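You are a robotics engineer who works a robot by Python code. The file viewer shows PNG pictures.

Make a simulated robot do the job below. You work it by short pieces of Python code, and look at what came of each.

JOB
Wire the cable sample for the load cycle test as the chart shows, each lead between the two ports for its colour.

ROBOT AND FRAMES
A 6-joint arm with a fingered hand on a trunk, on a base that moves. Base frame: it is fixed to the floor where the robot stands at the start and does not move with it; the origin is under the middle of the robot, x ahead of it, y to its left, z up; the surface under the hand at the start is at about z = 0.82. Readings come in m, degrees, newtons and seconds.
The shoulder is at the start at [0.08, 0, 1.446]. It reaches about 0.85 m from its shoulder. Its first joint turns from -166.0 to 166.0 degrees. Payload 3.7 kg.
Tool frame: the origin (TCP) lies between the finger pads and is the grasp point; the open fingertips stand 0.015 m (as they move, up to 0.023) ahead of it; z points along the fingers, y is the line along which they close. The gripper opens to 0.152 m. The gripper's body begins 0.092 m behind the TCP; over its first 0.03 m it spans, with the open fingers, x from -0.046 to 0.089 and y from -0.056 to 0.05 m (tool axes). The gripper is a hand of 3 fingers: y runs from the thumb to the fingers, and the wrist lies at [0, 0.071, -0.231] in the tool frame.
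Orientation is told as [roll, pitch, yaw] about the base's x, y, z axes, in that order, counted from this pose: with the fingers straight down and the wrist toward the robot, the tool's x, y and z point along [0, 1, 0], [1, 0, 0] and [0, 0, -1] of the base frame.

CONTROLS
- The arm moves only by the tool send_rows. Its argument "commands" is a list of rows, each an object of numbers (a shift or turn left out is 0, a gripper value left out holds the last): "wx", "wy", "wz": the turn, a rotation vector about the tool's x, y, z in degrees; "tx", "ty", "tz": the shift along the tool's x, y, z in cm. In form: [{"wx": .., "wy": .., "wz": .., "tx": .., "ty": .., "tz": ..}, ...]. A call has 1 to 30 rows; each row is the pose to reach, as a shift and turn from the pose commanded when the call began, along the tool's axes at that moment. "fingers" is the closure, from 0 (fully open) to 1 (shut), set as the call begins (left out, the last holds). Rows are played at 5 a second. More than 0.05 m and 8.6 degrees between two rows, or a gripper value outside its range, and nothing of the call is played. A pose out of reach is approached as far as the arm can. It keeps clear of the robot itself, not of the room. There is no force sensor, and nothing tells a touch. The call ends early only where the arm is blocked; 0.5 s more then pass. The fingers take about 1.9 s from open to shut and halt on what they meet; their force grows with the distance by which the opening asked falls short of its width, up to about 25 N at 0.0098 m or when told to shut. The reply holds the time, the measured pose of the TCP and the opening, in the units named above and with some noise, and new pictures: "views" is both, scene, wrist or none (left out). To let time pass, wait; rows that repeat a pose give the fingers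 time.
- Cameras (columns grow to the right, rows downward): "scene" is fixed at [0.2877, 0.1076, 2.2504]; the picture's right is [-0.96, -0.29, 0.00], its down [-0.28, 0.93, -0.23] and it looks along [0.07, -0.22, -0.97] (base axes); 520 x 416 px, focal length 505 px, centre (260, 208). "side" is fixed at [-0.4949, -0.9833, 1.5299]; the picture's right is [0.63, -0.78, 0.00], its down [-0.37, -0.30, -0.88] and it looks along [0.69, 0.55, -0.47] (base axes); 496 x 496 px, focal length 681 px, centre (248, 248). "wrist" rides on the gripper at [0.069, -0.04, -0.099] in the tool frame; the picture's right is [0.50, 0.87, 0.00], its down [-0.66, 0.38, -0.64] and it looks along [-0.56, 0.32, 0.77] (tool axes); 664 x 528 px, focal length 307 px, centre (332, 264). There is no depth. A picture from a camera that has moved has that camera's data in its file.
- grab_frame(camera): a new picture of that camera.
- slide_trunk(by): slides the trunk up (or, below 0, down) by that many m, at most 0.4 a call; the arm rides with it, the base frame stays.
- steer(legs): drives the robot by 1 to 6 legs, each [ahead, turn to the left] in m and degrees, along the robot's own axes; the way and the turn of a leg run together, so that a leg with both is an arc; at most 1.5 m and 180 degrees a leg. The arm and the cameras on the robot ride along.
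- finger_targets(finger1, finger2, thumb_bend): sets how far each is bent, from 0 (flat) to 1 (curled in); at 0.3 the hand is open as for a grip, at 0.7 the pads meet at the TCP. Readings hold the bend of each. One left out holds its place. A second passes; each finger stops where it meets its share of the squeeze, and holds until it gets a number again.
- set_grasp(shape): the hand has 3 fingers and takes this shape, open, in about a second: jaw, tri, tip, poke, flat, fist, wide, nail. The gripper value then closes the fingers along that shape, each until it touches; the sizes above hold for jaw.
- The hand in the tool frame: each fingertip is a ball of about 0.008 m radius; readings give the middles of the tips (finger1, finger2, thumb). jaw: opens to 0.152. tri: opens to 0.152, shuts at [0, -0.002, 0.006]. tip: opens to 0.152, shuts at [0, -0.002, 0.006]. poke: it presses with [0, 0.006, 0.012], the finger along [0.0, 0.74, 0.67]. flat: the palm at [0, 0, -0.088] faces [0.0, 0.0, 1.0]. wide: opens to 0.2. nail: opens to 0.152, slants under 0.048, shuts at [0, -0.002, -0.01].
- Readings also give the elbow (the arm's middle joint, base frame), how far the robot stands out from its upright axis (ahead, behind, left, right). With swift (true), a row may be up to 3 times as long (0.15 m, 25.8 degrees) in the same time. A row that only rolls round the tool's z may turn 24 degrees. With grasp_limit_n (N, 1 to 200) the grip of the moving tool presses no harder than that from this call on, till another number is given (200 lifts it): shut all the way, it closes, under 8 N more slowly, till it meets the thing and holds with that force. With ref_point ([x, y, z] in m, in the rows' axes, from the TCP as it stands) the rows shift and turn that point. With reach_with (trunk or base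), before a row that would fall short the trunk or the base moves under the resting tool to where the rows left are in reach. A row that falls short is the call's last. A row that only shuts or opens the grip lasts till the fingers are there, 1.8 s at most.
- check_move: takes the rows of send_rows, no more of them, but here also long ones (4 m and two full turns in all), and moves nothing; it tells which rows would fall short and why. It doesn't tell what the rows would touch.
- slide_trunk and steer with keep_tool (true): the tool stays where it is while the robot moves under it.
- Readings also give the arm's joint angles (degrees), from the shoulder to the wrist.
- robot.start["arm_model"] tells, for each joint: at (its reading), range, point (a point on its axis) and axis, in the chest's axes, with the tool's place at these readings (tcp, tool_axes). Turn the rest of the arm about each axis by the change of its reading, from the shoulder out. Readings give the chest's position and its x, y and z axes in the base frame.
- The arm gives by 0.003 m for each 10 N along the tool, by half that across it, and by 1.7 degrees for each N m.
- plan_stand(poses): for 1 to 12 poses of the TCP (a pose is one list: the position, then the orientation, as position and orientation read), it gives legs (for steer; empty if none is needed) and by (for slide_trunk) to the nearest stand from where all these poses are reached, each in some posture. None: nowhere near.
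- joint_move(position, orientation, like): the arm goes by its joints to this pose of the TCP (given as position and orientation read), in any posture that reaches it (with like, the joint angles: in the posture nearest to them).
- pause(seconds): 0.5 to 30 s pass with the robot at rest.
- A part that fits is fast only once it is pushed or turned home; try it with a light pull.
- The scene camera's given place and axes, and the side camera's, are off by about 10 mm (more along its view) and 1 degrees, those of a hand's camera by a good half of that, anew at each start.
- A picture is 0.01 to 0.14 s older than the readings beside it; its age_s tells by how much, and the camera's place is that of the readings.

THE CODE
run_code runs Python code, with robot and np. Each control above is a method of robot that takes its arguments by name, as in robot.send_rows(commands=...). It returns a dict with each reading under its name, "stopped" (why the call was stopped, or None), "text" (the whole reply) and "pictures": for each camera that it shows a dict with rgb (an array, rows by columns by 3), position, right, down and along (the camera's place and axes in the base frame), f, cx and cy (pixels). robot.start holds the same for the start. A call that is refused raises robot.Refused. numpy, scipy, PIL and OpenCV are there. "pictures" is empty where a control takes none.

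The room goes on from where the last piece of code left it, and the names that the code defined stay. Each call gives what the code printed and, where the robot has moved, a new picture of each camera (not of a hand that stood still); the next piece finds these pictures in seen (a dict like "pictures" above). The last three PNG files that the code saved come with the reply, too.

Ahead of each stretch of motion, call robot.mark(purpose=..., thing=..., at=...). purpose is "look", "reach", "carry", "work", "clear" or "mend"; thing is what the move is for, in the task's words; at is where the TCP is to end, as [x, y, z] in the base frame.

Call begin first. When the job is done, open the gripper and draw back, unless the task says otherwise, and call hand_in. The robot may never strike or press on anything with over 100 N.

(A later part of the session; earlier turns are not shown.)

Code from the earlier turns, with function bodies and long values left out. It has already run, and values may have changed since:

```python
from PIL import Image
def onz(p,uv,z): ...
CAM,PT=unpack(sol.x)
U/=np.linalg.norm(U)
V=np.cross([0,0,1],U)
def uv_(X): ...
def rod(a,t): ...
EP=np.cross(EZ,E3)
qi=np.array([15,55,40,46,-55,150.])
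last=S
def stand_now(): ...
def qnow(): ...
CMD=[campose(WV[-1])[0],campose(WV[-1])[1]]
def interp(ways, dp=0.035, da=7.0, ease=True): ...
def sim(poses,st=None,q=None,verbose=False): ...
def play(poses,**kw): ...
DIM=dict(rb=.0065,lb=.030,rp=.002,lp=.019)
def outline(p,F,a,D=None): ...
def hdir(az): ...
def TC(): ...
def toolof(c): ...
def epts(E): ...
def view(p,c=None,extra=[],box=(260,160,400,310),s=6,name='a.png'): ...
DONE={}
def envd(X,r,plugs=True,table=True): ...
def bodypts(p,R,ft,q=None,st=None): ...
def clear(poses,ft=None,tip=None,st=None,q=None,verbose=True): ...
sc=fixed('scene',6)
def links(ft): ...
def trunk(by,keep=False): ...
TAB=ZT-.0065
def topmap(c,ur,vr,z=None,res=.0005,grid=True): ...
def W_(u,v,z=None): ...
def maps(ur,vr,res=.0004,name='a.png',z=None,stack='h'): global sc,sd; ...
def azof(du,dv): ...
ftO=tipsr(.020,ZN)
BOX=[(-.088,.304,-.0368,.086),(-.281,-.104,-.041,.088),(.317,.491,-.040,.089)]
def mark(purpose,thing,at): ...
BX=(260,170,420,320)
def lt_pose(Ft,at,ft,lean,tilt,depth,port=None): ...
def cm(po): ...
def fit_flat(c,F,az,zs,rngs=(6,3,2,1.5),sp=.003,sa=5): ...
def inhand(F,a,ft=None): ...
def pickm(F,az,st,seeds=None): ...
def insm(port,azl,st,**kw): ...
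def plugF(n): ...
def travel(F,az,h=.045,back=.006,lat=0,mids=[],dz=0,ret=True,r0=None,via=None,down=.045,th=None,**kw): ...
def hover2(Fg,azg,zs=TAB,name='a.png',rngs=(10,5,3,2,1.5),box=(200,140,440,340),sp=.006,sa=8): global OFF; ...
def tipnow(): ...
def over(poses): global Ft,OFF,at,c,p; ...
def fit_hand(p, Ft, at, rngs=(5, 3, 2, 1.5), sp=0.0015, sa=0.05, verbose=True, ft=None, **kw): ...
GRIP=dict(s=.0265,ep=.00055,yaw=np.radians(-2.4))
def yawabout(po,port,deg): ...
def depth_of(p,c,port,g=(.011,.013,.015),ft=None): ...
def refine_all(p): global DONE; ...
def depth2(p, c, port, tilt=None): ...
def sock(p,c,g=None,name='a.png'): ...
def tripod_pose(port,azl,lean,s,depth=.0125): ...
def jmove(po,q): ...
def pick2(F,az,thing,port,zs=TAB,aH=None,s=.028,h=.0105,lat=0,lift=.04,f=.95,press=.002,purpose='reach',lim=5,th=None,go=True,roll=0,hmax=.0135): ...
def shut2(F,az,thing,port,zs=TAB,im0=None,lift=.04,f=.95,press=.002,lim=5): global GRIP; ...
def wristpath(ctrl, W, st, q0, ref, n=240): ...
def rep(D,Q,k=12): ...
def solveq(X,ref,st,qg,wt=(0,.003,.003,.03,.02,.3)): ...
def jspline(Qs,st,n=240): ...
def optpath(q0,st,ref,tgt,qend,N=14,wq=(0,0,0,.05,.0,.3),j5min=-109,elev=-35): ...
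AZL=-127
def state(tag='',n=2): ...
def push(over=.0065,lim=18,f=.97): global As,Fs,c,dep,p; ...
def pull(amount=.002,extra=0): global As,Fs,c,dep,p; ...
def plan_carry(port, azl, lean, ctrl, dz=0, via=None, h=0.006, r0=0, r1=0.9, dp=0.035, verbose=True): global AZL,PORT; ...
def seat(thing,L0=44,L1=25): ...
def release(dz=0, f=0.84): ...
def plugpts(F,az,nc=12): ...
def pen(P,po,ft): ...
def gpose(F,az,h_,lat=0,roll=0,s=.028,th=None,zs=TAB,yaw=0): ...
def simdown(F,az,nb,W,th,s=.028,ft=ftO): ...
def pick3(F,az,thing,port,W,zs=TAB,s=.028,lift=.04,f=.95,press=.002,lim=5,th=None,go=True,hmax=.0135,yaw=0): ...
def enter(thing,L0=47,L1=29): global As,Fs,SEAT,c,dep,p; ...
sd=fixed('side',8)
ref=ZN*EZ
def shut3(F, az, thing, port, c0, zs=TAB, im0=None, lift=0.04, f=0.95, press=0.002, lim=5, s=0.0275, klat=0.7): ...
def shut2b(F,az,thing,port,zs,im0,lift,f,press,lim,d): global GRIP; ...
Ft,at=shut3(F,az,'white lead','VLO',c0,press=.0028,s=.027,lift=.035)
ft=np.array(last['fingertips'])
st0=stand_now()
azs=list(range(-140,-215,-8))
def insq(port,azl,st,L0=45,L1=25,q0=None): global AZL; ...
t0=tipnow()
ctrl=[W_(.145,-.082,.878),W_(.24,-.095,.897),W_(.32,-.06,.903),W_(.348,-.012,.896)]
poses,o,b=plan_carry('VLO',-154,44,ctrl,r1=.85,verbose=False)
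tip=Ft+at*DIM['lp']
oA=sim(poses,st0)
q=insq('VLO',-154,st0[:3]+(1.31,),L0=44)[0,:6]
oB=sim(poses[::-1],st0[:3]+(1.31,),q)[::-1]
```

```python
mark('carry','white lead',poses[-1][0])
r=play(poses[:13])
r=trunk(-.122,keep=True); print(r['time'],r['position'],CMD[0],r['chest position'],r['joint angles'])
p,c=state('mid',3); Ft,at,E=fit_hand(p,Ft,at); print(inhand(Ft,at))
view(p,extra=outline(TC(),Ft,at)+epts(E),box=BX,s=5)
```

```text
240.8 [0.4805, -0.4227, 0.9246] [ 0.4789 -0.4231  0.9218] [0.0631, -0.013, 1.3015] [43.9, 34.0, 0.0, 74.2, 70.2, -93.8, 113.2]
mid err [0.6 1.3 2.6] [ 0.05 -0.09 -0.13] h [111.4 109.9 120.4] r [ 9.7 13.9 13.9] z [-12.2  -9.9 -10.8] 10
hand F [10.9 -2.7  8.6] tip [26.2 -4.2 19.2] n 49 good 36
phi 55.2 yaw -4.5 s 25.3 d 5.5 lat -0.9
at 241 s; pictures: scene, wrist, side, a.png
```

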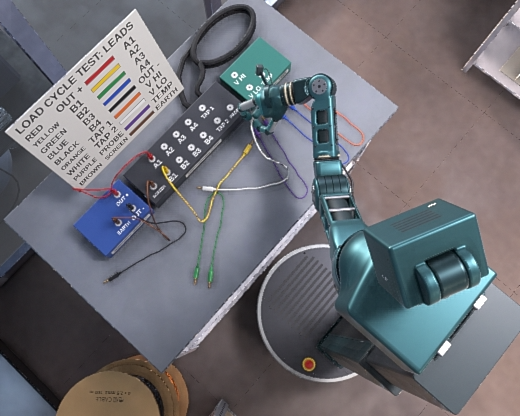

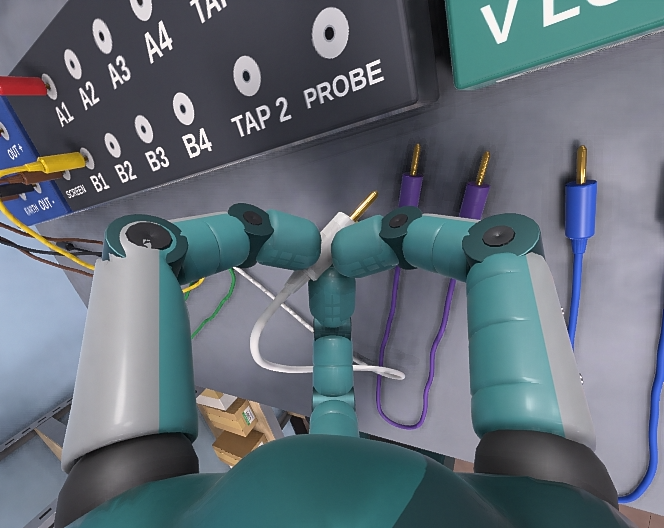

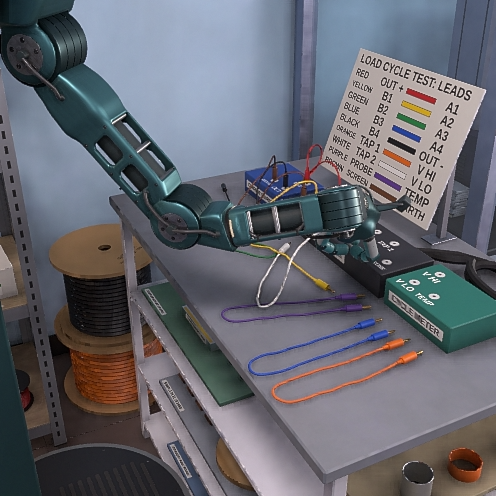

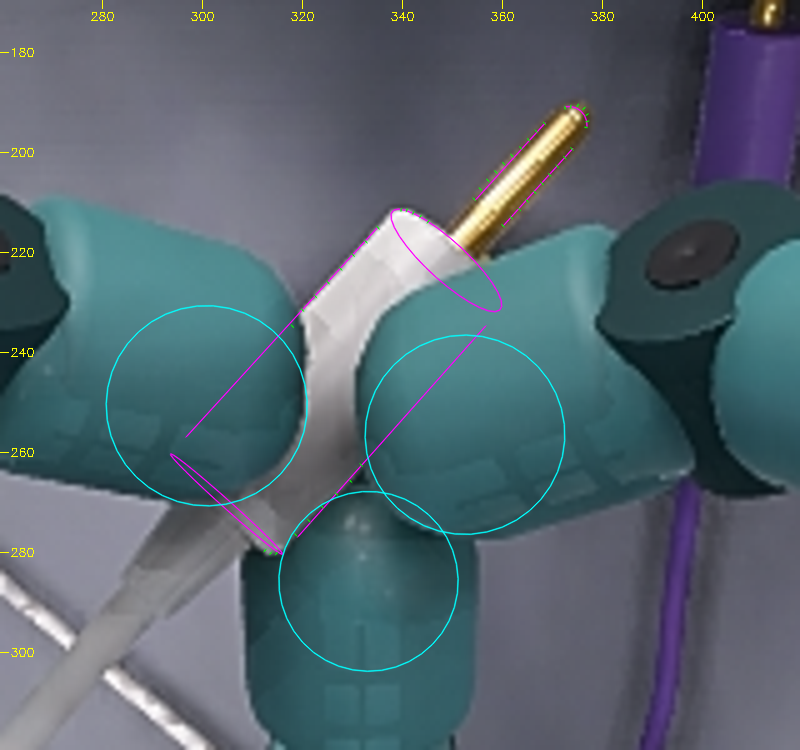

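```python
OFF=np.array([.0003,.0008,.002])
poses,o,b=plan_carry('VLO',-153,44,[W_(.32,-.05,.902),W_(.346,-.012,.896)],r1=.85)
print(o[-1].round(0))
if o[:,6].max()<.1: over(poses)
```

```text
rows 9 ik err 0.0 margin 23.1 at 0 maxdq 9.5 | [('tip', 'box', 2, 8), ('f1', 'box', 16, 8), ('f3', 'box', 38, 8), ('f2', 'box', 39, 8), ('tip', 'table', 58, 8), ('cam', 'box', 59, 8), ('palm', 'box', 71, 8)]
rows 5 ik err 0.0 margin 5.7 at 4 maxdq 31.1 | [('f1', 'box', 10, 1), ('f3', 'box', 20, 3), ('f2', 'box', 21, 3), ('cam', 'box', 53, 1), ('palm', 'box', 65, 1), ('f1', 'table', 66, 1), ('f3', 'table', 76, 3)]
plugs (256, 'f3', 'B1', 0) (300, 'f2', 'B1', 3)
[ 44.  52.  33.  67. -56. 142.   0.  30.]
over err [0.2 1.5 3.3] [ 0.11 -0.05  0.05] h [ 97.3 107.4 106.9] r [ 9.7 14.2 13.9] z [-12.2  -9.2 -10.8] 3
hand F [10.9 -3.   8.3] tip [26.4 -4.7 18.7] n 48 good 39
tip-hole mm [-0.3  0.1  7.5] axis [-0.191 -0.09  -0.977] [('VHI', 60), ('VLO', 60), ('TEMP', 60)] [0.1 0.1 0.2]
phi 56.2 yaw -5.1 s 25.1 d 5.3 lat -1.0
at 243 s; pictures: scene, wrist, side, a.png
```

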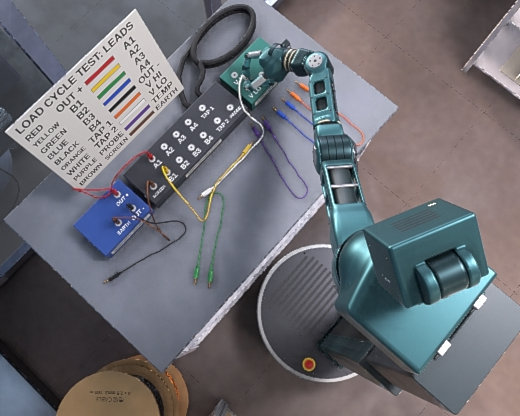

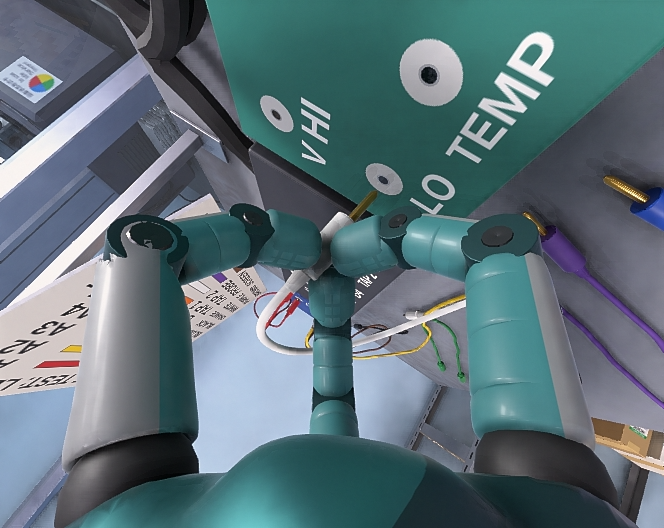

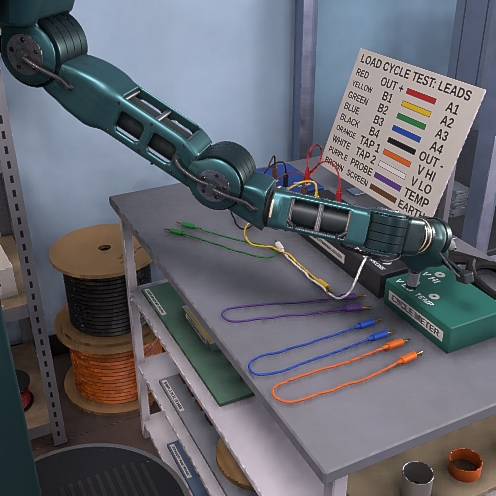

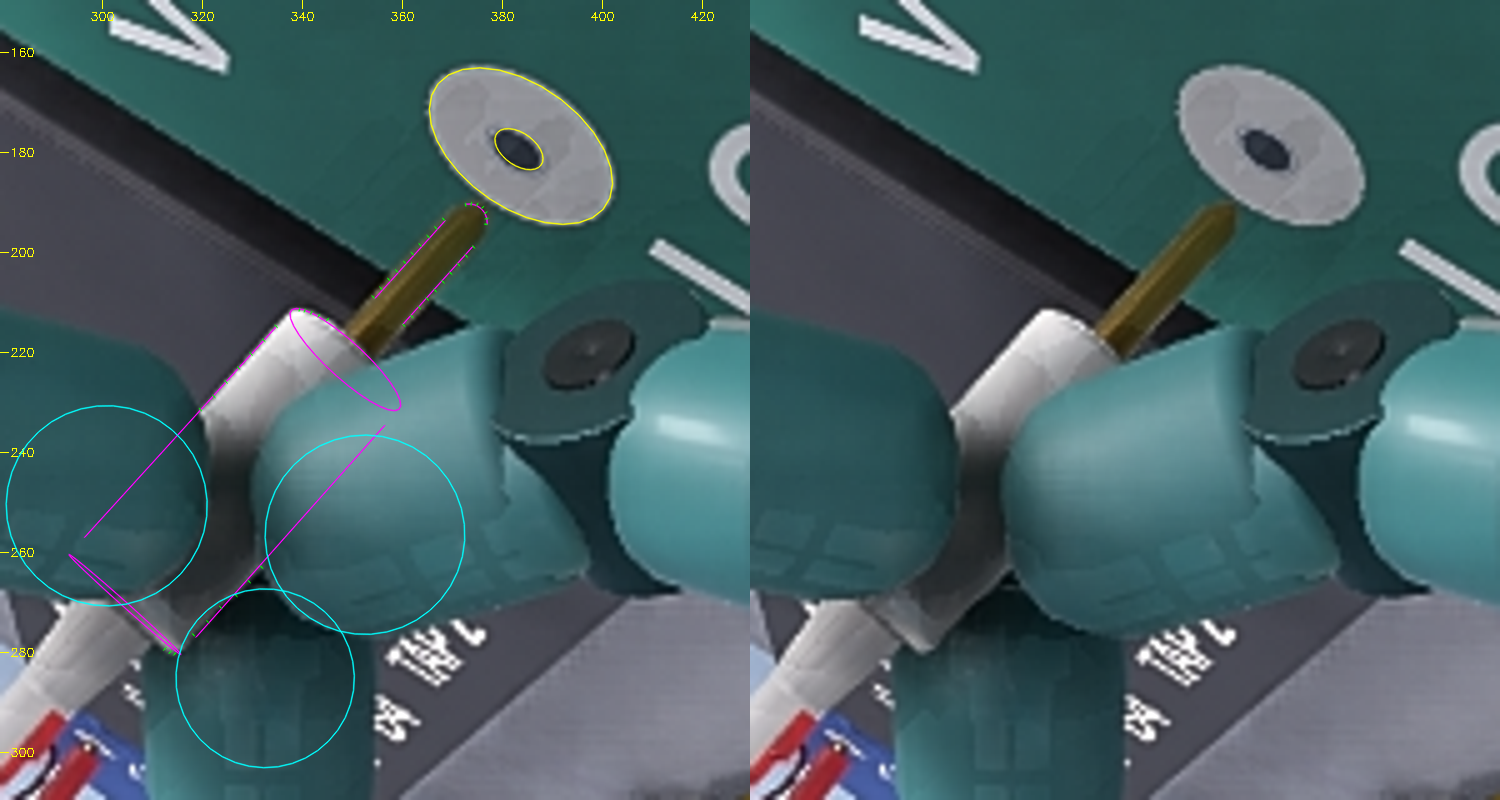

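```python
ok=seat('white lead',L0=44,L1=25); print(ok)
```

```text
rows 9 ik err 0.0 margin 5.3 at 7 maxdq 7.7 | [('f1', 'box', 9, 3), ('f3', 'box', 20, 8), ('f2', 'box', 21, 8), ('cam', 'box', 50, 2), ('palm', 'box', 64, 2), ('f1', 'table', 65, 3), ('f3', 'table', 76, 8)]
(299, 'f2', 'B1', 8)
in err [0.4 1.1 3.1] [-0.23 -0.14 -0.29] h [88.6 94.7 92.6] r [10.8 14.2 14.6] z [-11.9  -9.2  -9.3] 6
DEPTH 5.7 front,rear [(5.6, 10), (6.2, 6)] | phi 24.6 yaw -5.9 s 25.0 d 4.2 lat -0.1
push err [0.9 0.8 8.4] [-0.53 -0.6  -0.28] h [83.4 83.5 81.6] r [ 3.8 14.6 14.2] z [-15.2  -9.1  -9.4] 6
lag [ 0.7 -0.7  5.1]
DEPTH 14.1 front,rear [(13.9, 10), (14.3, 6)] | phi 24.8 yaw -5.1 s 22.3 d 3.9 lat -0.3
pull err [0.5 1.4 2. ] [-0.22 -0.1  -0.25] h [80.9 84.  82.7] r [ 7.7 13.6 14.2] z [-13.   -8.3  -9.4] 6
lag [ 0.2 -0.  -1.3]
DEPTH 14.0 front,rear [(13.7, 10), (14.2, 6)] | phi 25.0 yaw -5.0 s 22.9 d 3.8 lat -0.0
True
at 248 s; pictures: scene, wrist, side, a.png
```

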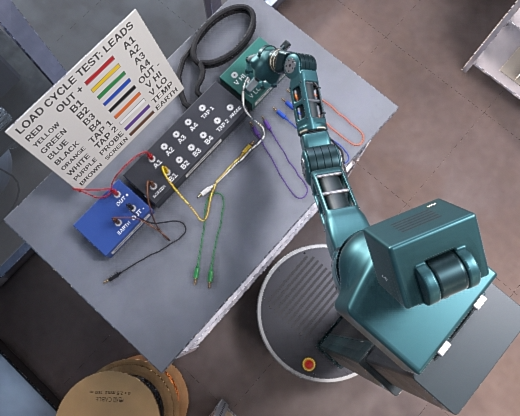

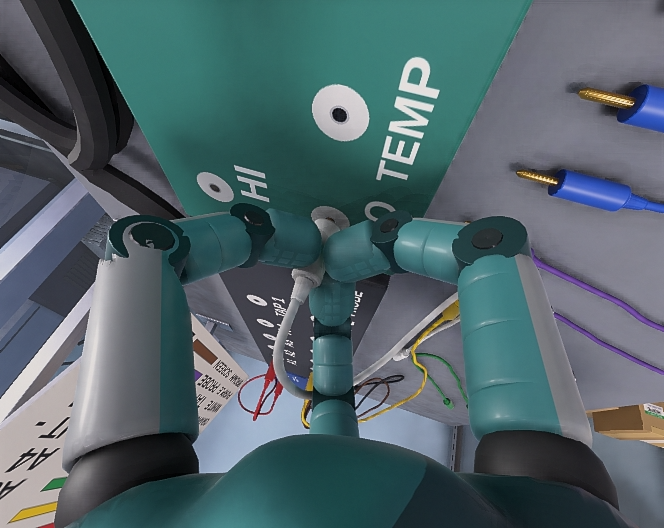

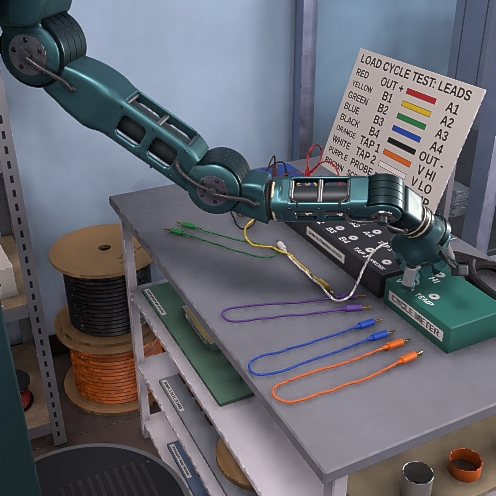

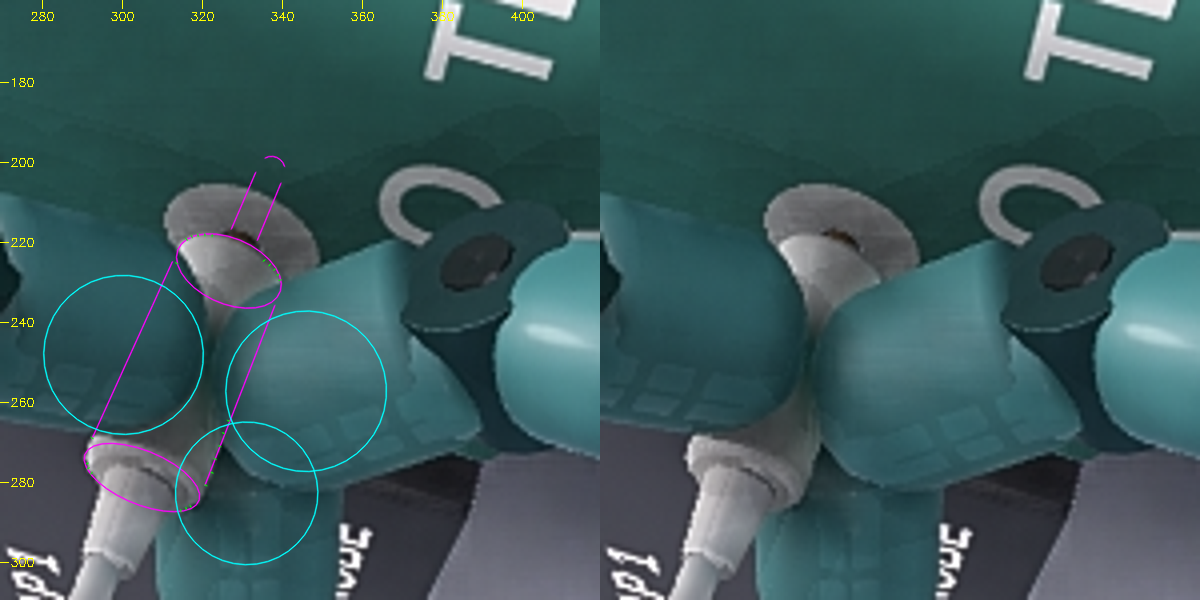

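```python
DONE['VLO']='white'
mark('clear','white lead',CMD[0]+[0,0,.094]); release(.09)
maps((-.05,.42),(-.26,.05),res=.0004,stack='v')
p,c=state('up',3)
```

```text
up err [-0.1  1.3  1.4] [-0.18 -0.08 -0.24] h [164.8 180.1 175.6] r [21.  20.4 21.1] z [ -9.9 -10.4  -9.4] 7
at 251 s; pictures: scene, wrist, side, a.png
```

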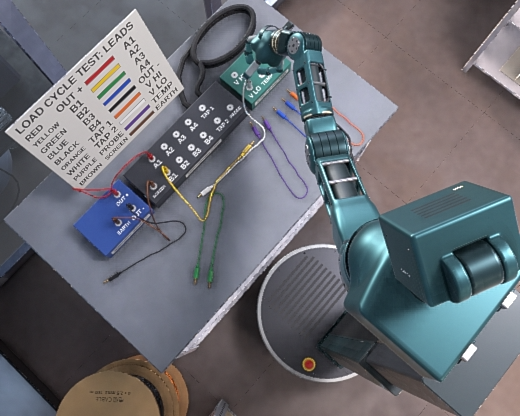

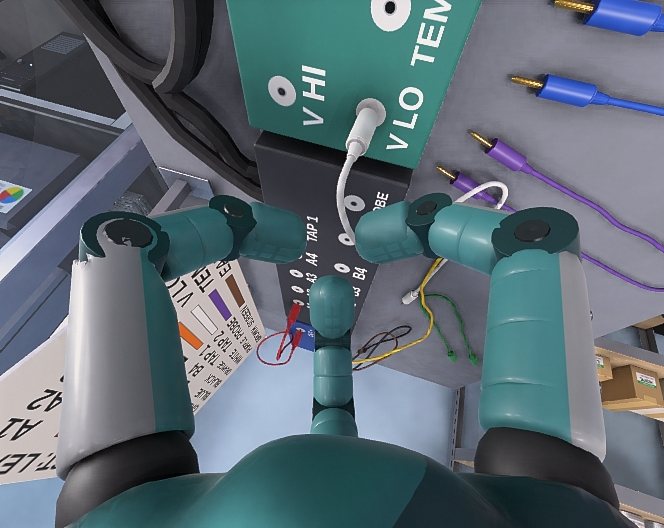

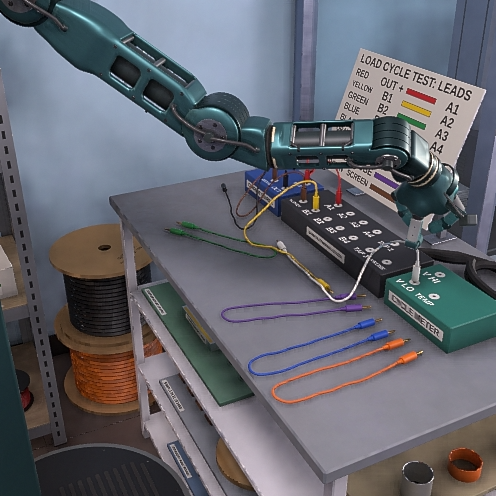

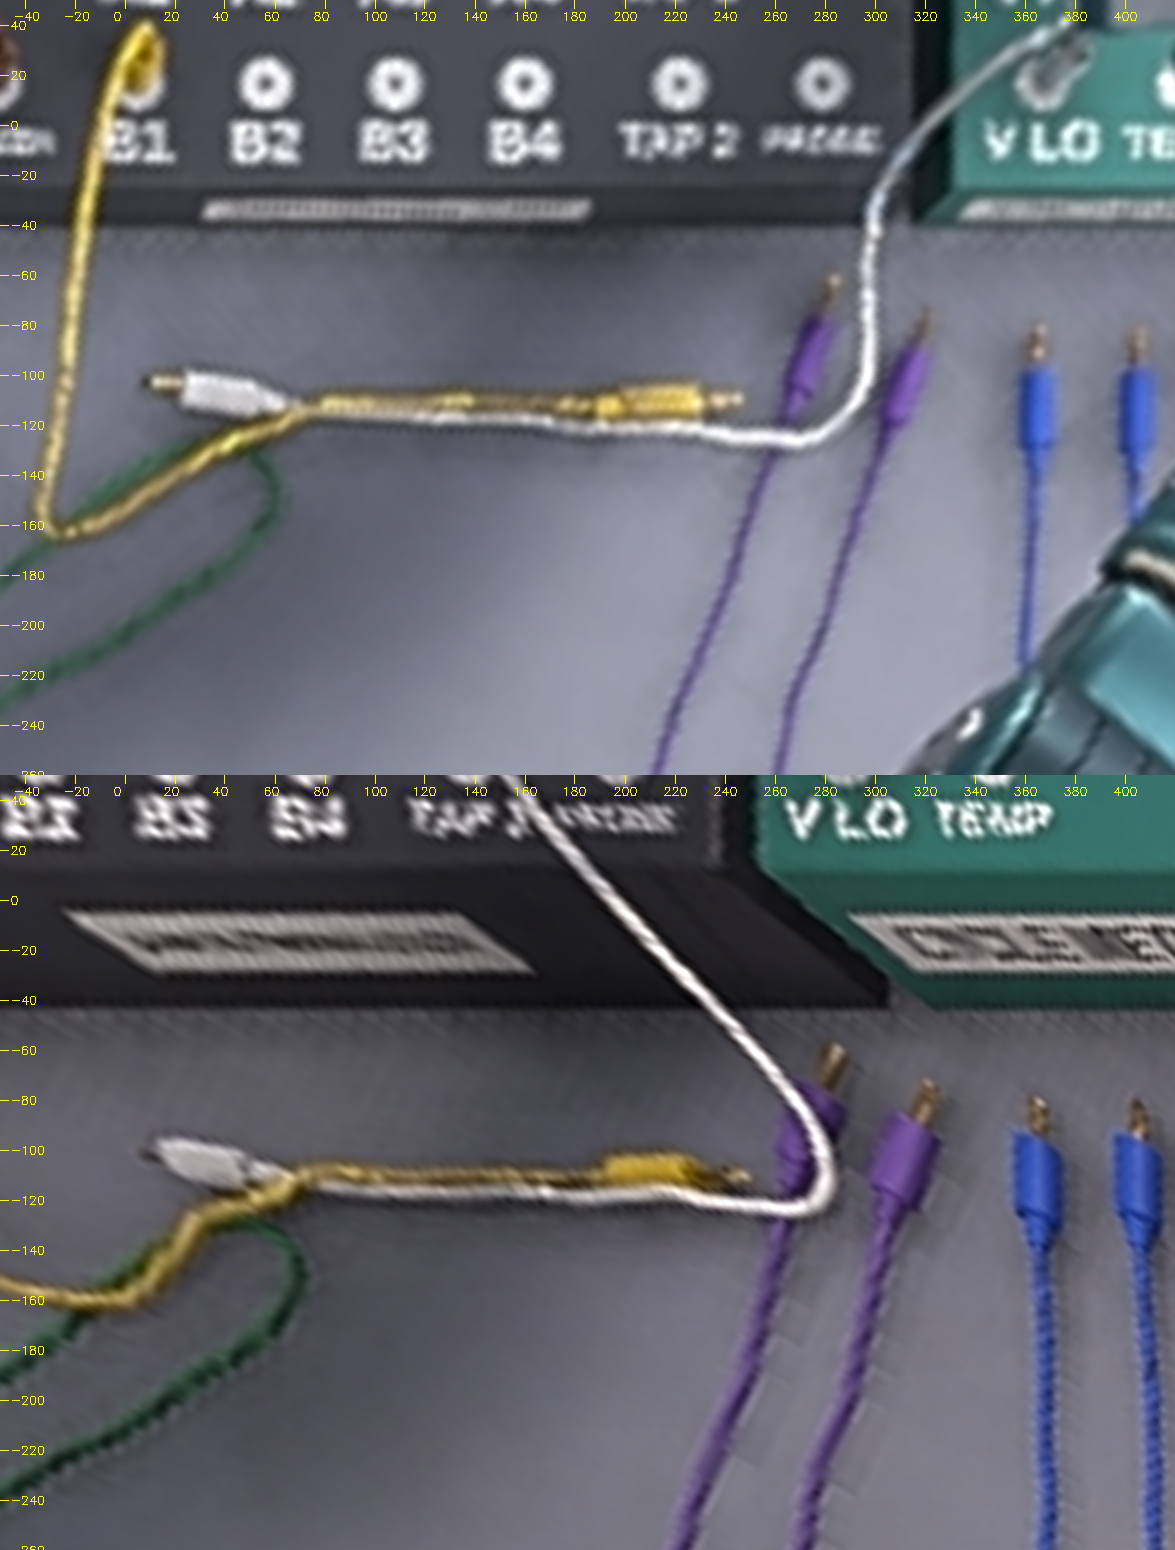

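```python
print(depth2(p,c,'VLO')[:2])
Fy=W_(.229,-.1085); azy=azof(1,.03); print(azy)
st0=stand_now(); print(st0,qnow())
for z in (1.33,1.36,1.39,1.42): print(z,pickm(Fy,azy,st0[:3]+(z,)))
OFF=np.array([.0002,.0006,.002])
poses=travel(Fy,azy,h=.043,back=.004,lat=0,mids=[W_(.29,-.07,.985)],ret=False,th=31,down=.05)
o,b=clear(poses); print(o[[0,-1]].round(0))
for P in poses: 
    x=P[0]+P[1]@ref; print(uv_(x).round(3),x[2].round(3),end=' | ')
# A2 insertion
for z in (1.31,1.33,1.35,1.37,1.39):
    print(z,[int(insm('A2',a,st0[:3]+(z,),L0=45,L1=25)) for a in range(-120,-155,-5)])
```

```text
(np.float64(13.6), [(np.float64(13.7), 6), (np.float64(13.4), 4)])
-112.46550714789917
(0.0618, -0.0156, -23.9, 1.3938) [ 39.   48.2  47.6  35.6 -56.1 164.3]
1.33 (np.float64(36.199331742386136), array([  8.2602,  15.1752,  88.373 ,  -4.0593, -68.3591, 130.1709]))
1.36 (np.float64(41.31637306964183), array([  8.2602,  14.925 ,  82.2191,  -4.2748, -61.9718, 130.6836]))
1.39 (np.float64(40.70989500105509), array([  8.2601,  15.2937,  75.1502,  -4.591 , -55.2917, 131.2901]))
1.42 (np.float64(39.940484097446614), array([  8.26  ,  16.4032,  66.8664,  -5.0684, -48.1427, 132.0595]))
rows 12 ik err 0.0 margin 7.7 at 0 maxdq 10.1 | [('f3', 'box', 8, 11), ('f3', 'table', 28, 11), ('f2', 'table', 29, 11), ('f1', 'table', 47, 11), ('f3', 'plug VLO', 61, 1), ('palm', 'box', 61, 11), ('f1', 'plug VLO', 62, 0)]
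[[ 38.  45.  54.  33. -60. 164.   0.   8.]
 [  9.  15.  82.  -1. -63. 130.   0.  42.]]
[ 0.35  -0.018] 0.992 | [ 0.331 -0.033] 0.987 | [ 0.312 -0.047] 0.979 | [ 0.293 -0.06 ] 0.97 | [ 0.276 -0.071] 0.959 | [ 0.259 -0.081] 0.947 | [ 0.244 -0.09 ] 0.933 | [ 0.231 -0.097] 0.919 | [ 0.221 -0.103] 0.905 | [ 0.213 -0.106] 0.89 | [ 0.209 -0.109] 0.876 | [ 0.208 -0.109] 0.866 | 1.31 [-99, 17, 10, 4, -2, -5, -4]
1.33 [-99, -99, 13, 6, 0, -3, 0]
1.35 [-99, -99, -99, 9, 2, -1, -9]
1.37 [-99, -99, -99, 11, 4, -3, -7]
1.39 [-99, -99, -99, -99, 7, 0, -4]
at 251 s; pictures: none, as the robot has not moved
```

```python
print(BOX)
for x,y,r_ in links(ftO): print((x*1000).round(),(y*1000).round(),r_)
for yaw in (0,-8,8):
  for roll in (-8,-4,0,4,8):
    po=gpose(Fy,azy,.0105,0,roll,th=31,yaw=yaw); B=bodypts(po[0],po[1],ftO)
    d=[(round(envd(X,r_)['box']*1000),nm) for nm,X,r_ in B]
    tips=ftO@po[1].T+po[0]
    print(yaw,roll,min(d),[(min(x for x,n in d if n==k),k) for k in('cam','palm')],((tips[:,2]-TAB)*1000).round(1))
```

```text
[(-0.088, 0.304, -0.0368, 0.086), (-0.281, -0.104, -0.041, 0.088), (0.317, 0.491, -0.04, 0.089)]
[ 31.  18. -95.] [ 54.  31. -47.] 0.012
[ 54.  31. -47.] [ 37.  21. -16.] 0.009
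[ 38.  22. -16.] [19. 11. -9.] 0.0095
[-31.  18. -95.] [-54.  31. -47.] 0.012
[-54.  31. -47.] [-37.  21. -16.] 0.009
[-38.  22. -16.] [-19.  11.  -9.] 0.0095
[  0. -36. -95.] [  0. -62. -47.] 0.012
[  0. -62. -47.] [  0. -43. -16.] 0.009
[  0. -44. -16.] [  0. -22.  -9.] 0.0095
0 -8 (6, 'f3') [(39, 'cam'), (30, 'palm')] [25.8 12.9  8.1]
0 -4 (7, 'f3') [(46, 'cam'), (35, 'palm')] [25.9 11.7  9.3]
0 0 (8, 'f3') [(51, 'cam'), (41, 'palm')] [26.  10.5 10.5]
0 4 (10, 'f3') [(57, 'cam'), (46, 'palm')] [25.9  9.3 11.7]
0 8 (12, 'f3') [(62, 'cam'), (52, 'palm')] [25.8  8.1 12.9]
-8 -8 (1, 'f3') [(39, 'cam'), (25, 'palm')] [25.8 12.9  8.1]
-8 -4 (2, 'f3') [(46, 'cam'), (30, 'palm')] [25.9 11.7  9.3]
-8 0 (3, 'f3') [(51, 'cam'), (36, 'palm')] [26.  10.5 10.5]
-8 4 (5, 'f3') [(57, 'cam'), (41, 'palm')] [25.9  9.3 11.7]
-8 8 (7, 'f3') [(62, 'cam'), (46, 'palm')] [25.8  8.1 12.9]
8 -8 (12, 'f3') [(39, 'cam'), (35, 'palm')] [25.8 12.9  8.1]
8 -4 (13, 'f3') [(46, 'cam'), (41, 'palm')] [25.9 11.7  9.3]
8 0 (14, 'f3') [(51, 'cam'), (46, 'palm')] [26.  10.5 10.5]
8 4 (16, 'f3') [(57, 'cam'), (52, 'palm')] [25.9  9.3 11.7]
8 8 (17, 'f3') [(62, 'cam'), (57, 'palm')] [25.8  8.1 12.9]
at 251 s; pictures: none, as the robot has not moved
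```

```python
poses=travel(Fy,azy,h=.043,back=.004,lat=-.002,mids=[W_(.29,-.075,.987)],ret=False,th=31,down=.05)
mark('reach','yellow lead',poses[-1][0]); r=play(poses)
F,az,p,c=hover2(Fy,azy,box=(240,140,440,340))
```

```text
hover err [-0.9  0.8  2.3] [ 0.14 -0.02  0.21] h [58.6 43.  42. ] r [21.  20.4 21.1] z [ -9.9 -10.4  -9.4] 0
plug [ 0.4739 -0.3785  0.8268] [ 0.2285 -0.1105] -111.6 n 54 good 54 moved [-1.6  1.3  0. ]
at 254 s; pictures: scene, wrist, side, a.png
```

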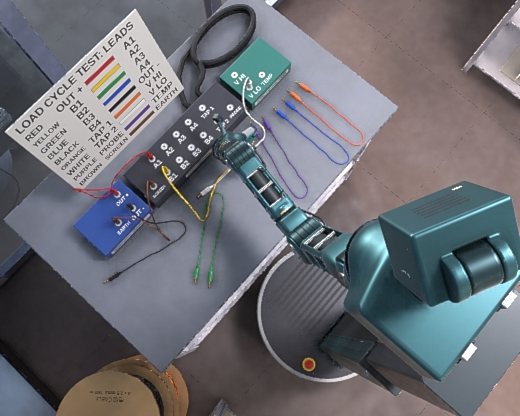

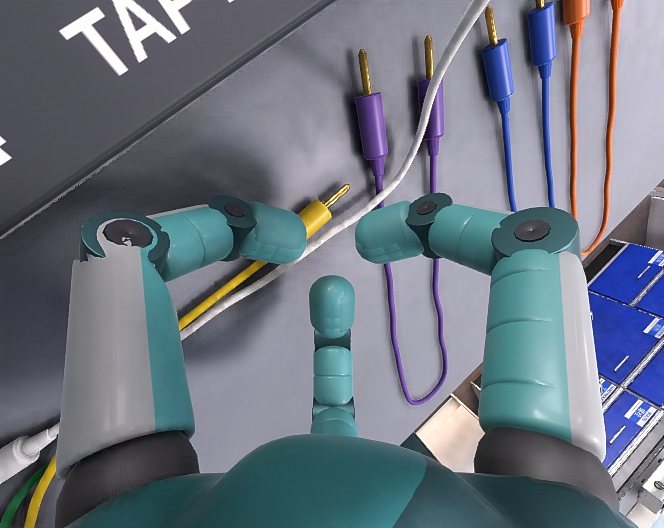

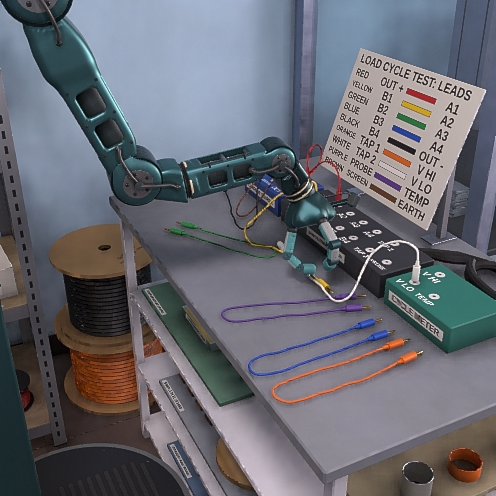

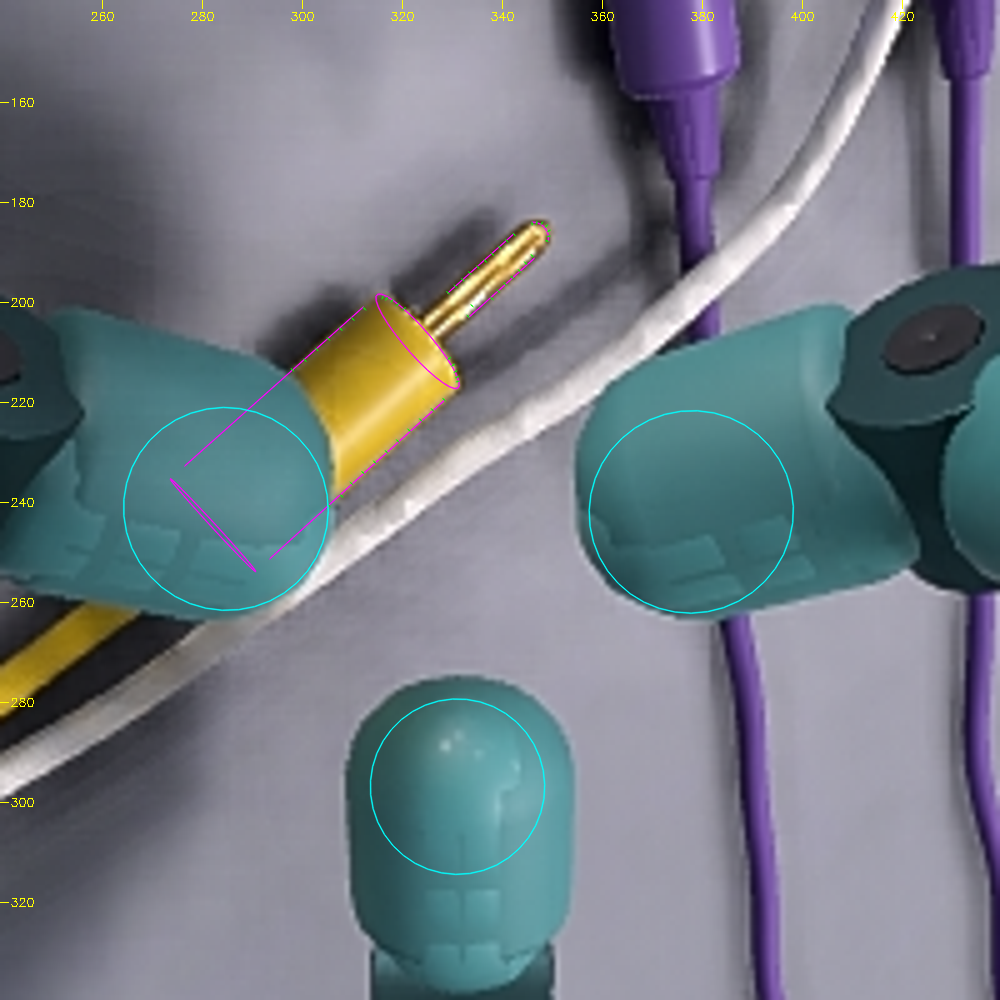

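```python
for px in [(255,290),(280,271),(310,249),(325,237),(345,223),(380,198)]:
    out=[]
    for z in (.002,.006,.010,.014):
        X=onz(c,px,TAB+z); out.append((round((F-X)@hdir(az)*1000),round((X-F)@hdir(az+90)*1000,1)))
    print(px,out)
# fixed cameras: offsets of the white cord from the plug axis, at map height ZT
for k in (sc,sd):
    im=topmap(k,(.17,.26),(-.135,-.095),res=.0002,grid=False).astype(float)
    wh=im.min(2); ye=(im[...,0]+im[...,1])/2-im[...,2]
    for u in (.18,.195,.205,.215,.225):
        i=int((u-.17)/.0002); a=wh[:,i-5:i+5].mean(1); b=ye[:,i-5:i+5].mean(1); w=np.clip(b-b.max()*.5,0,None)
        print(u,'white v',round(-.095-a.argmax()*.0002,4),'yellow v',round(-.095-(w@np.arange(len(w)))/w.sum()*.0002,4))
    d=W_(.21,-.12)-k['position']; print('ray per mm of height',(d@U/d[2]).round(2),(d@V/d[2]).round(2))
```

```text
(255, 290) [(56, np.float64(-11.1)), (56, np.float64(-8.9)), (55, np.float64(-6.8)), (55, np.float64(-4.6))]
(280, 271) [(40, np.float64(-12.9)), (40, np.float64(-10.6)), (39, np.float64(-8.4)), (39, np.float64(-6.2))]
(310, 249) [(19, np.float64(-15.4)), (19, np.float64(-13.1)), (20, np.float64(-10.8)), (20, np.float64(-8.5))]
(325, 237) [(8, np.float64(-16.2)), (9, np.float64(-13.9)), (9, np.float64(-11.6)), (10, np.float64(-9.2))]
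(345, 223) [(-7, np.float64(-18.3)), (-5, np.float64(-16.0)), (-4, np.float64(-13.6)), (-3, np.float64(-11.2))]
(380, 198) [(-33, np.float64(-21.9)), (-31, np.float64(-19.5)), (-29, np.float64(-17.0)), (-28, np.float64(-14.5))]
0.18 white v -0.1206 yellow v -0.1122
0.195 white v -0.1212 yellow v -0.1125
0.205 white v -0.1212 yellow v -0.1113
0.215 white v -0.1208 yellow v -0.1105
0.225 white v -0.1212 yellow v -0.1106
ray per mm of height -0.24 -0.26
0.18 white v -0.118 yellow v -0.1118
0.195 white v -0.1176 yellow v -0.1084
0.205 white v -0.1176 yellow v -0.108
0.215 white v -0.1154 yellow v -0.1077
0.225 white v -0.1178 yellow v -0.1088
ray per mm of height 1.38 -0.91
at 254 s; pictures: none, as the robot has not moved
```

```python
Wy=[(33,5,6),(24.5,9,10),(20.5,6.5,8.5),(16,2.5,5),(12.5,-.8,2),(10.5,-.8,1)]
simdown(F,az,[],[(43,-2,0)]+Wy,31)
for w in Wy:
    po=gpose(F,az,w[0]/1000,w[1]/1000,w[2],th=31,yaw=2); B=bodypts(po[0],po[1],ftO); tips=ftO@po[1].T+po[0]
    print(w,min((round(envd(X,r_)['box']*1000,1),nm) for nm,X,r_ in B),'f2',round((tips[1]-F)@hdir(az+90)*1000,1),round((tips[1,2]-TAB)*1000,1),'f3',round((tips[2]-F)@hdir(az+90)*1000,1),round((tips[2,2]-TAB)*1000,1))
def pick4(F,az,thing,port,W,zs=TAB,s=.0275,lift=.035,th=31,hmax=.0135,yaw=0,go=True,**kw):
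    poses=[cm(gpose(F,az,w[0]/1000,w[1]/1000,w[2],s=s,th=th,zs=zs,yaw=yaw)) for w in W]; o,b=clear(poses)
    assert o[:,7].min()>1.5 and o[:,6].max()<.1
    mark('reach',thing,poses[-1][0])
    r=play(poses); p0,c0=state('down',2)
    F,az,E=fit_flat(c0,F,az,zs,rngs=(12,8,5,3,2,1.5),sp=.004); a,R=toolof(c0); print('down',inhand(R.T@(F-a),R.T@hdir(az)),len(E[0]))
    im0=view(p0,extra=outline(c0,F,hdir(az))+epts(E),box=BX,s=4,name=None)
    hh=(np.array(last['fingertips'])@R.T+a)[1:,2]-zs; yw=np.degrees(np.arcsin((R.T@hdir(az))@EP))
    global HOLD; HOLD=(F,az,c0,im0)
    if hh.mean()>hmax-.0005 or abs(yw)>6 or not go: Image.fromarray(im0).resize((im0.shape[1]*3//2,im0.shape[0]*3//2)).save('a.png'); print('HOLD: tips',hh,'yaw',yw); return None,None
    return shut3(F,az,thing,port,c0,zs,im0,lift,s=s+.0005,**kw)
```

```text
[33.  5.  6.] own 10.8 table 17.7 pushed [] normal []
[24.5  9.  10. ] own 0.3 table 6.6 pushed [] normal []
[20.5  6.5  8.5] own -0.4 table 3.6 pushed [] normal []
[16.   2.5  5. ] own -0.2 table 1.4 pushed [] normal []
[12.5 -0.8  2. ] own 2.0 table -0.2 pushed [] normal []
[10.5 -0.8  1. ] own 2.7 table -1.5 pushed [] normal []
(33, 5, 6) (np.float64(10.3), 'f3') f2 -12.2 31.2 f3 22.2 34.8
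(24.5, 9, 10) (np.float64(8.0), 'f3') f2 -8.1 21.5 f3 26.0 27.5
(20.5, 6.5, 8.5) (np.float64(9.7), 'f3') f2 -10.6 17.9 f3 23.6 23.1
(16, 2.5, 5) (np.float64(12.1), 'f3') f2 -14.7 14.5 f3 19.7 17.5
(12.5, -0.8, 2) (np.float64(14.1), 'f3') f2 -18.1 11.9 f3 16.5 13.1
(10.5, -0.8, 1) (np.float64(13.8), 'f3') f2 -18.1 10.2 f3 16.5 10.8
at 254 s; pictures: none, as the robot has not moved
```

```python
_=pick4(F,az,'yellow lead','A2',Wy,yaw=2,go=False)
```

```text
rows 6 ik err 0.0 margin 46.8 at 5 maxdq 6.4 | [('f2', 'table', -4, 5), ('f3', 'table', -4, 5), ('f3', 'box', 6, 1), ('f1', 'table', 14, 5), ('palm', 'box', 45, 5), ('cam', 'box', 50, 5), ('palm', 'table', 55, 5)]
down err [1.3 1.3 4.1] [-0.2  -0.03 -0.03] h [27.8 12.8 11.5] r [21.  18.  21.1] z [ -9.9 -10.7  -9.4] 0
down phi 58.9 yaw 3.0 s 27.9 d 5.8 lat 1.3 57
HOLD: tips [0.0128 0.0115] yaw 2.9960144268877067
at 255 s; pictures: scene, wrist, side, a.png
```

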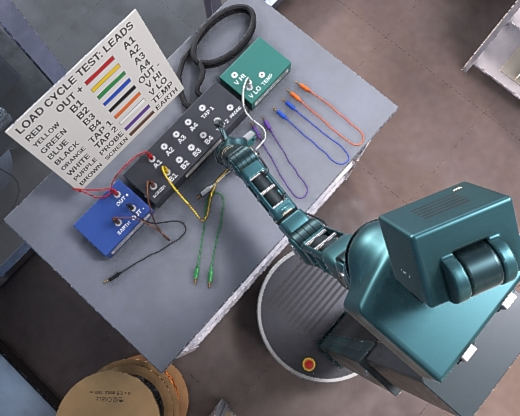

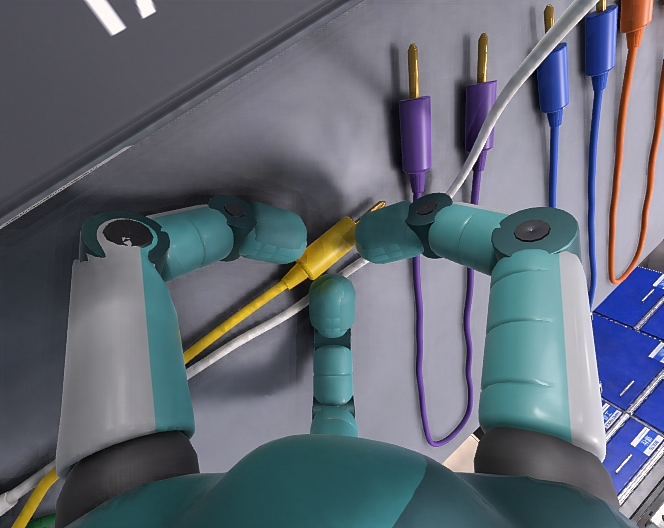

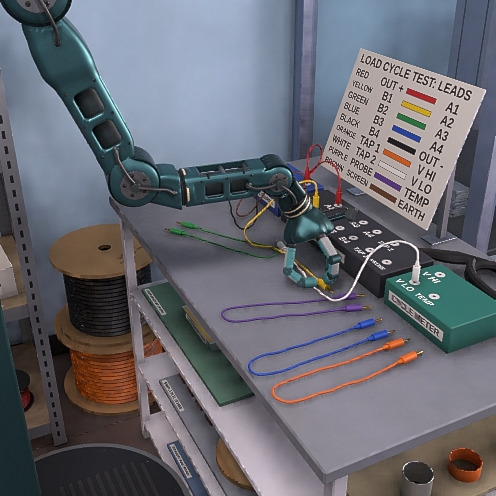

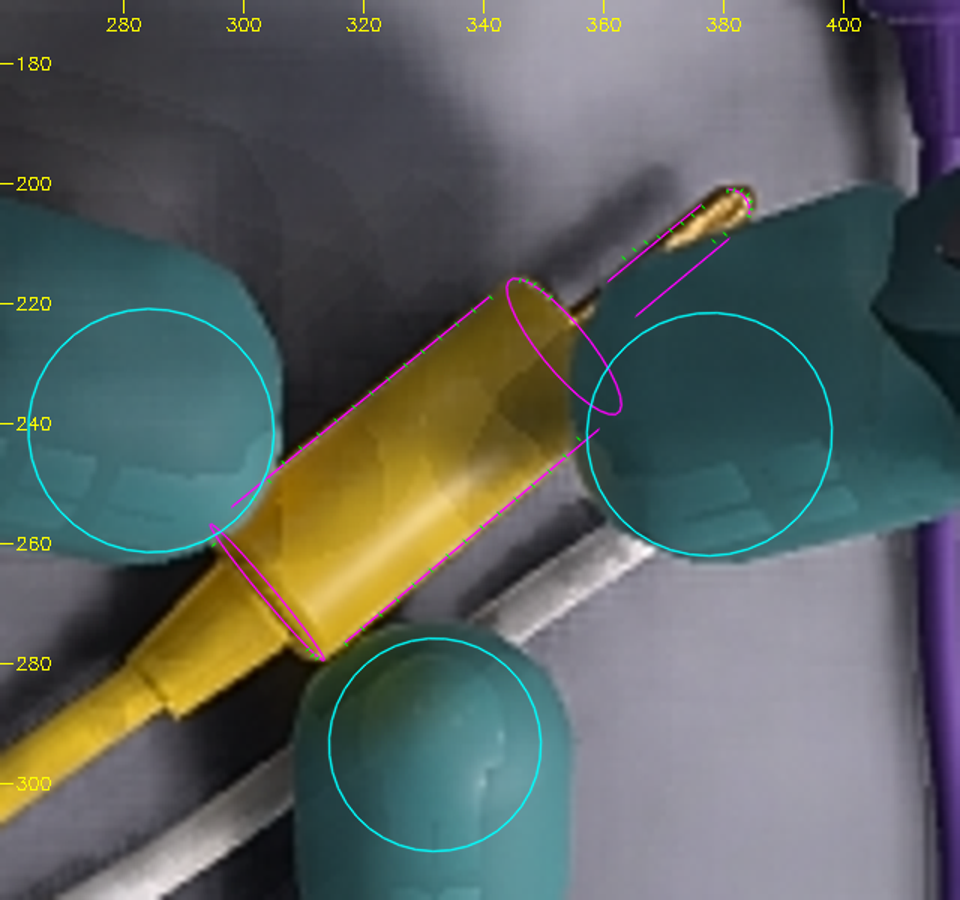

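```python
F,az,c0,im0=HOLD
for px in [(350,267),(300,303)]:
    X=onz(c0,px,TAB+.002); print(round((F-X)@hdir(az)*1000),round((X-F)@hdir(az+90)*1000,1))
a_,R_=toolof(c0); f2=CMD[0]+CMD[1]@np.array(last['fingertips'][1]); Rr=rod(hdir(az),np.radians(-2.5))
po=(f2+Rr@(CMD[0]-f2)+hdir(az)*.0005,Rr@CMD[1])
print(((po[0]+po[1]@np.array(last['fingertips'][2]))-(CMD[0]+CMD[1]@np.array(last['fingertips'][2])))*1000)
def shut4(po,F,az,thing,port,zs=TAB,im0=None,lift=.035,f=.95,lim=5):
    global GRIP
    r=play([po]*3,fingers=f,grasp_limit_n=lim); p,c=state('shut',1); a,R=toolof(c)
    F,az,E=fit_flat(c,F,az,zs,rngs=(8,4,2,1.5)); Ft,at=R.T@(F-a),R.T@hdir(az); print('shut',inhand(Ft,at))
    ft=np.array(last['fingertips']); s0=(Ft-ft[1:].mean(0))@at; GRIP=dict(s=s0,ep=(Ft-at*s0)@EP,yaw=np.arcsin(at@EP))
    ims=[x for x in (im0,view(p,extra=outline(TC(),Ft,at)+epts(E),box=BX,s=4,name=None)) if x is not None]
    if lift:
        mark('carry',thing,PT[port]+[0,0,.03])
        r=play(interp([(CMD[0]+[0,0,.016],CMD[1],.008),(CMD[0]+[0,0,max(lift,.017)],CMD[1],.016)])); p,c=state('lift',3)
        Ft,at,E=fit_hand(p,Ft,at); print('lift',inhand(Ft,at))
        ims.append(view(p,extra=outline(TC(),Ft,at)+epts(E),box=BX,s=4,name=None))
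    Image.fromarray(np.hstack(ims)).save('a.png'); return Ft,at
Ft,at=shut4((po[0]-[0,0,.001],po[1]),F,az,'yellow lead','A2',im0=im0,lift=.035)
```

```text
10 -18.4
40 -15.5
[-0.2786 -0.4256 -1.4787]
shut err [-0.2  2.6  2.8] [-0.04  0.18  0.01] h [20.9 12.4 10. ] r [10.  13.5 14.8] z [-11.9 -11.8 -10. ] 0
shut phi 59.1 yaw -0.6 s 26.7 d 4.9 lat -0.9
lift err [-1.5  1.3  1. ] [-0.09 -0.05 -0.02] h [54.6 44.1 43.2] r [10.6 13.1 14.8] z [-12.1  -9.8 -10. ] 0
hand F [13.5 -1.8  6.5] tip [29.5 -2.  16.2] n 50 good 41
lift phi 58.8 yaw -0.6 s 25.9 d 3.5 lat -0.8
at 258 s; pictures: scene, wrist, side, a.png
```

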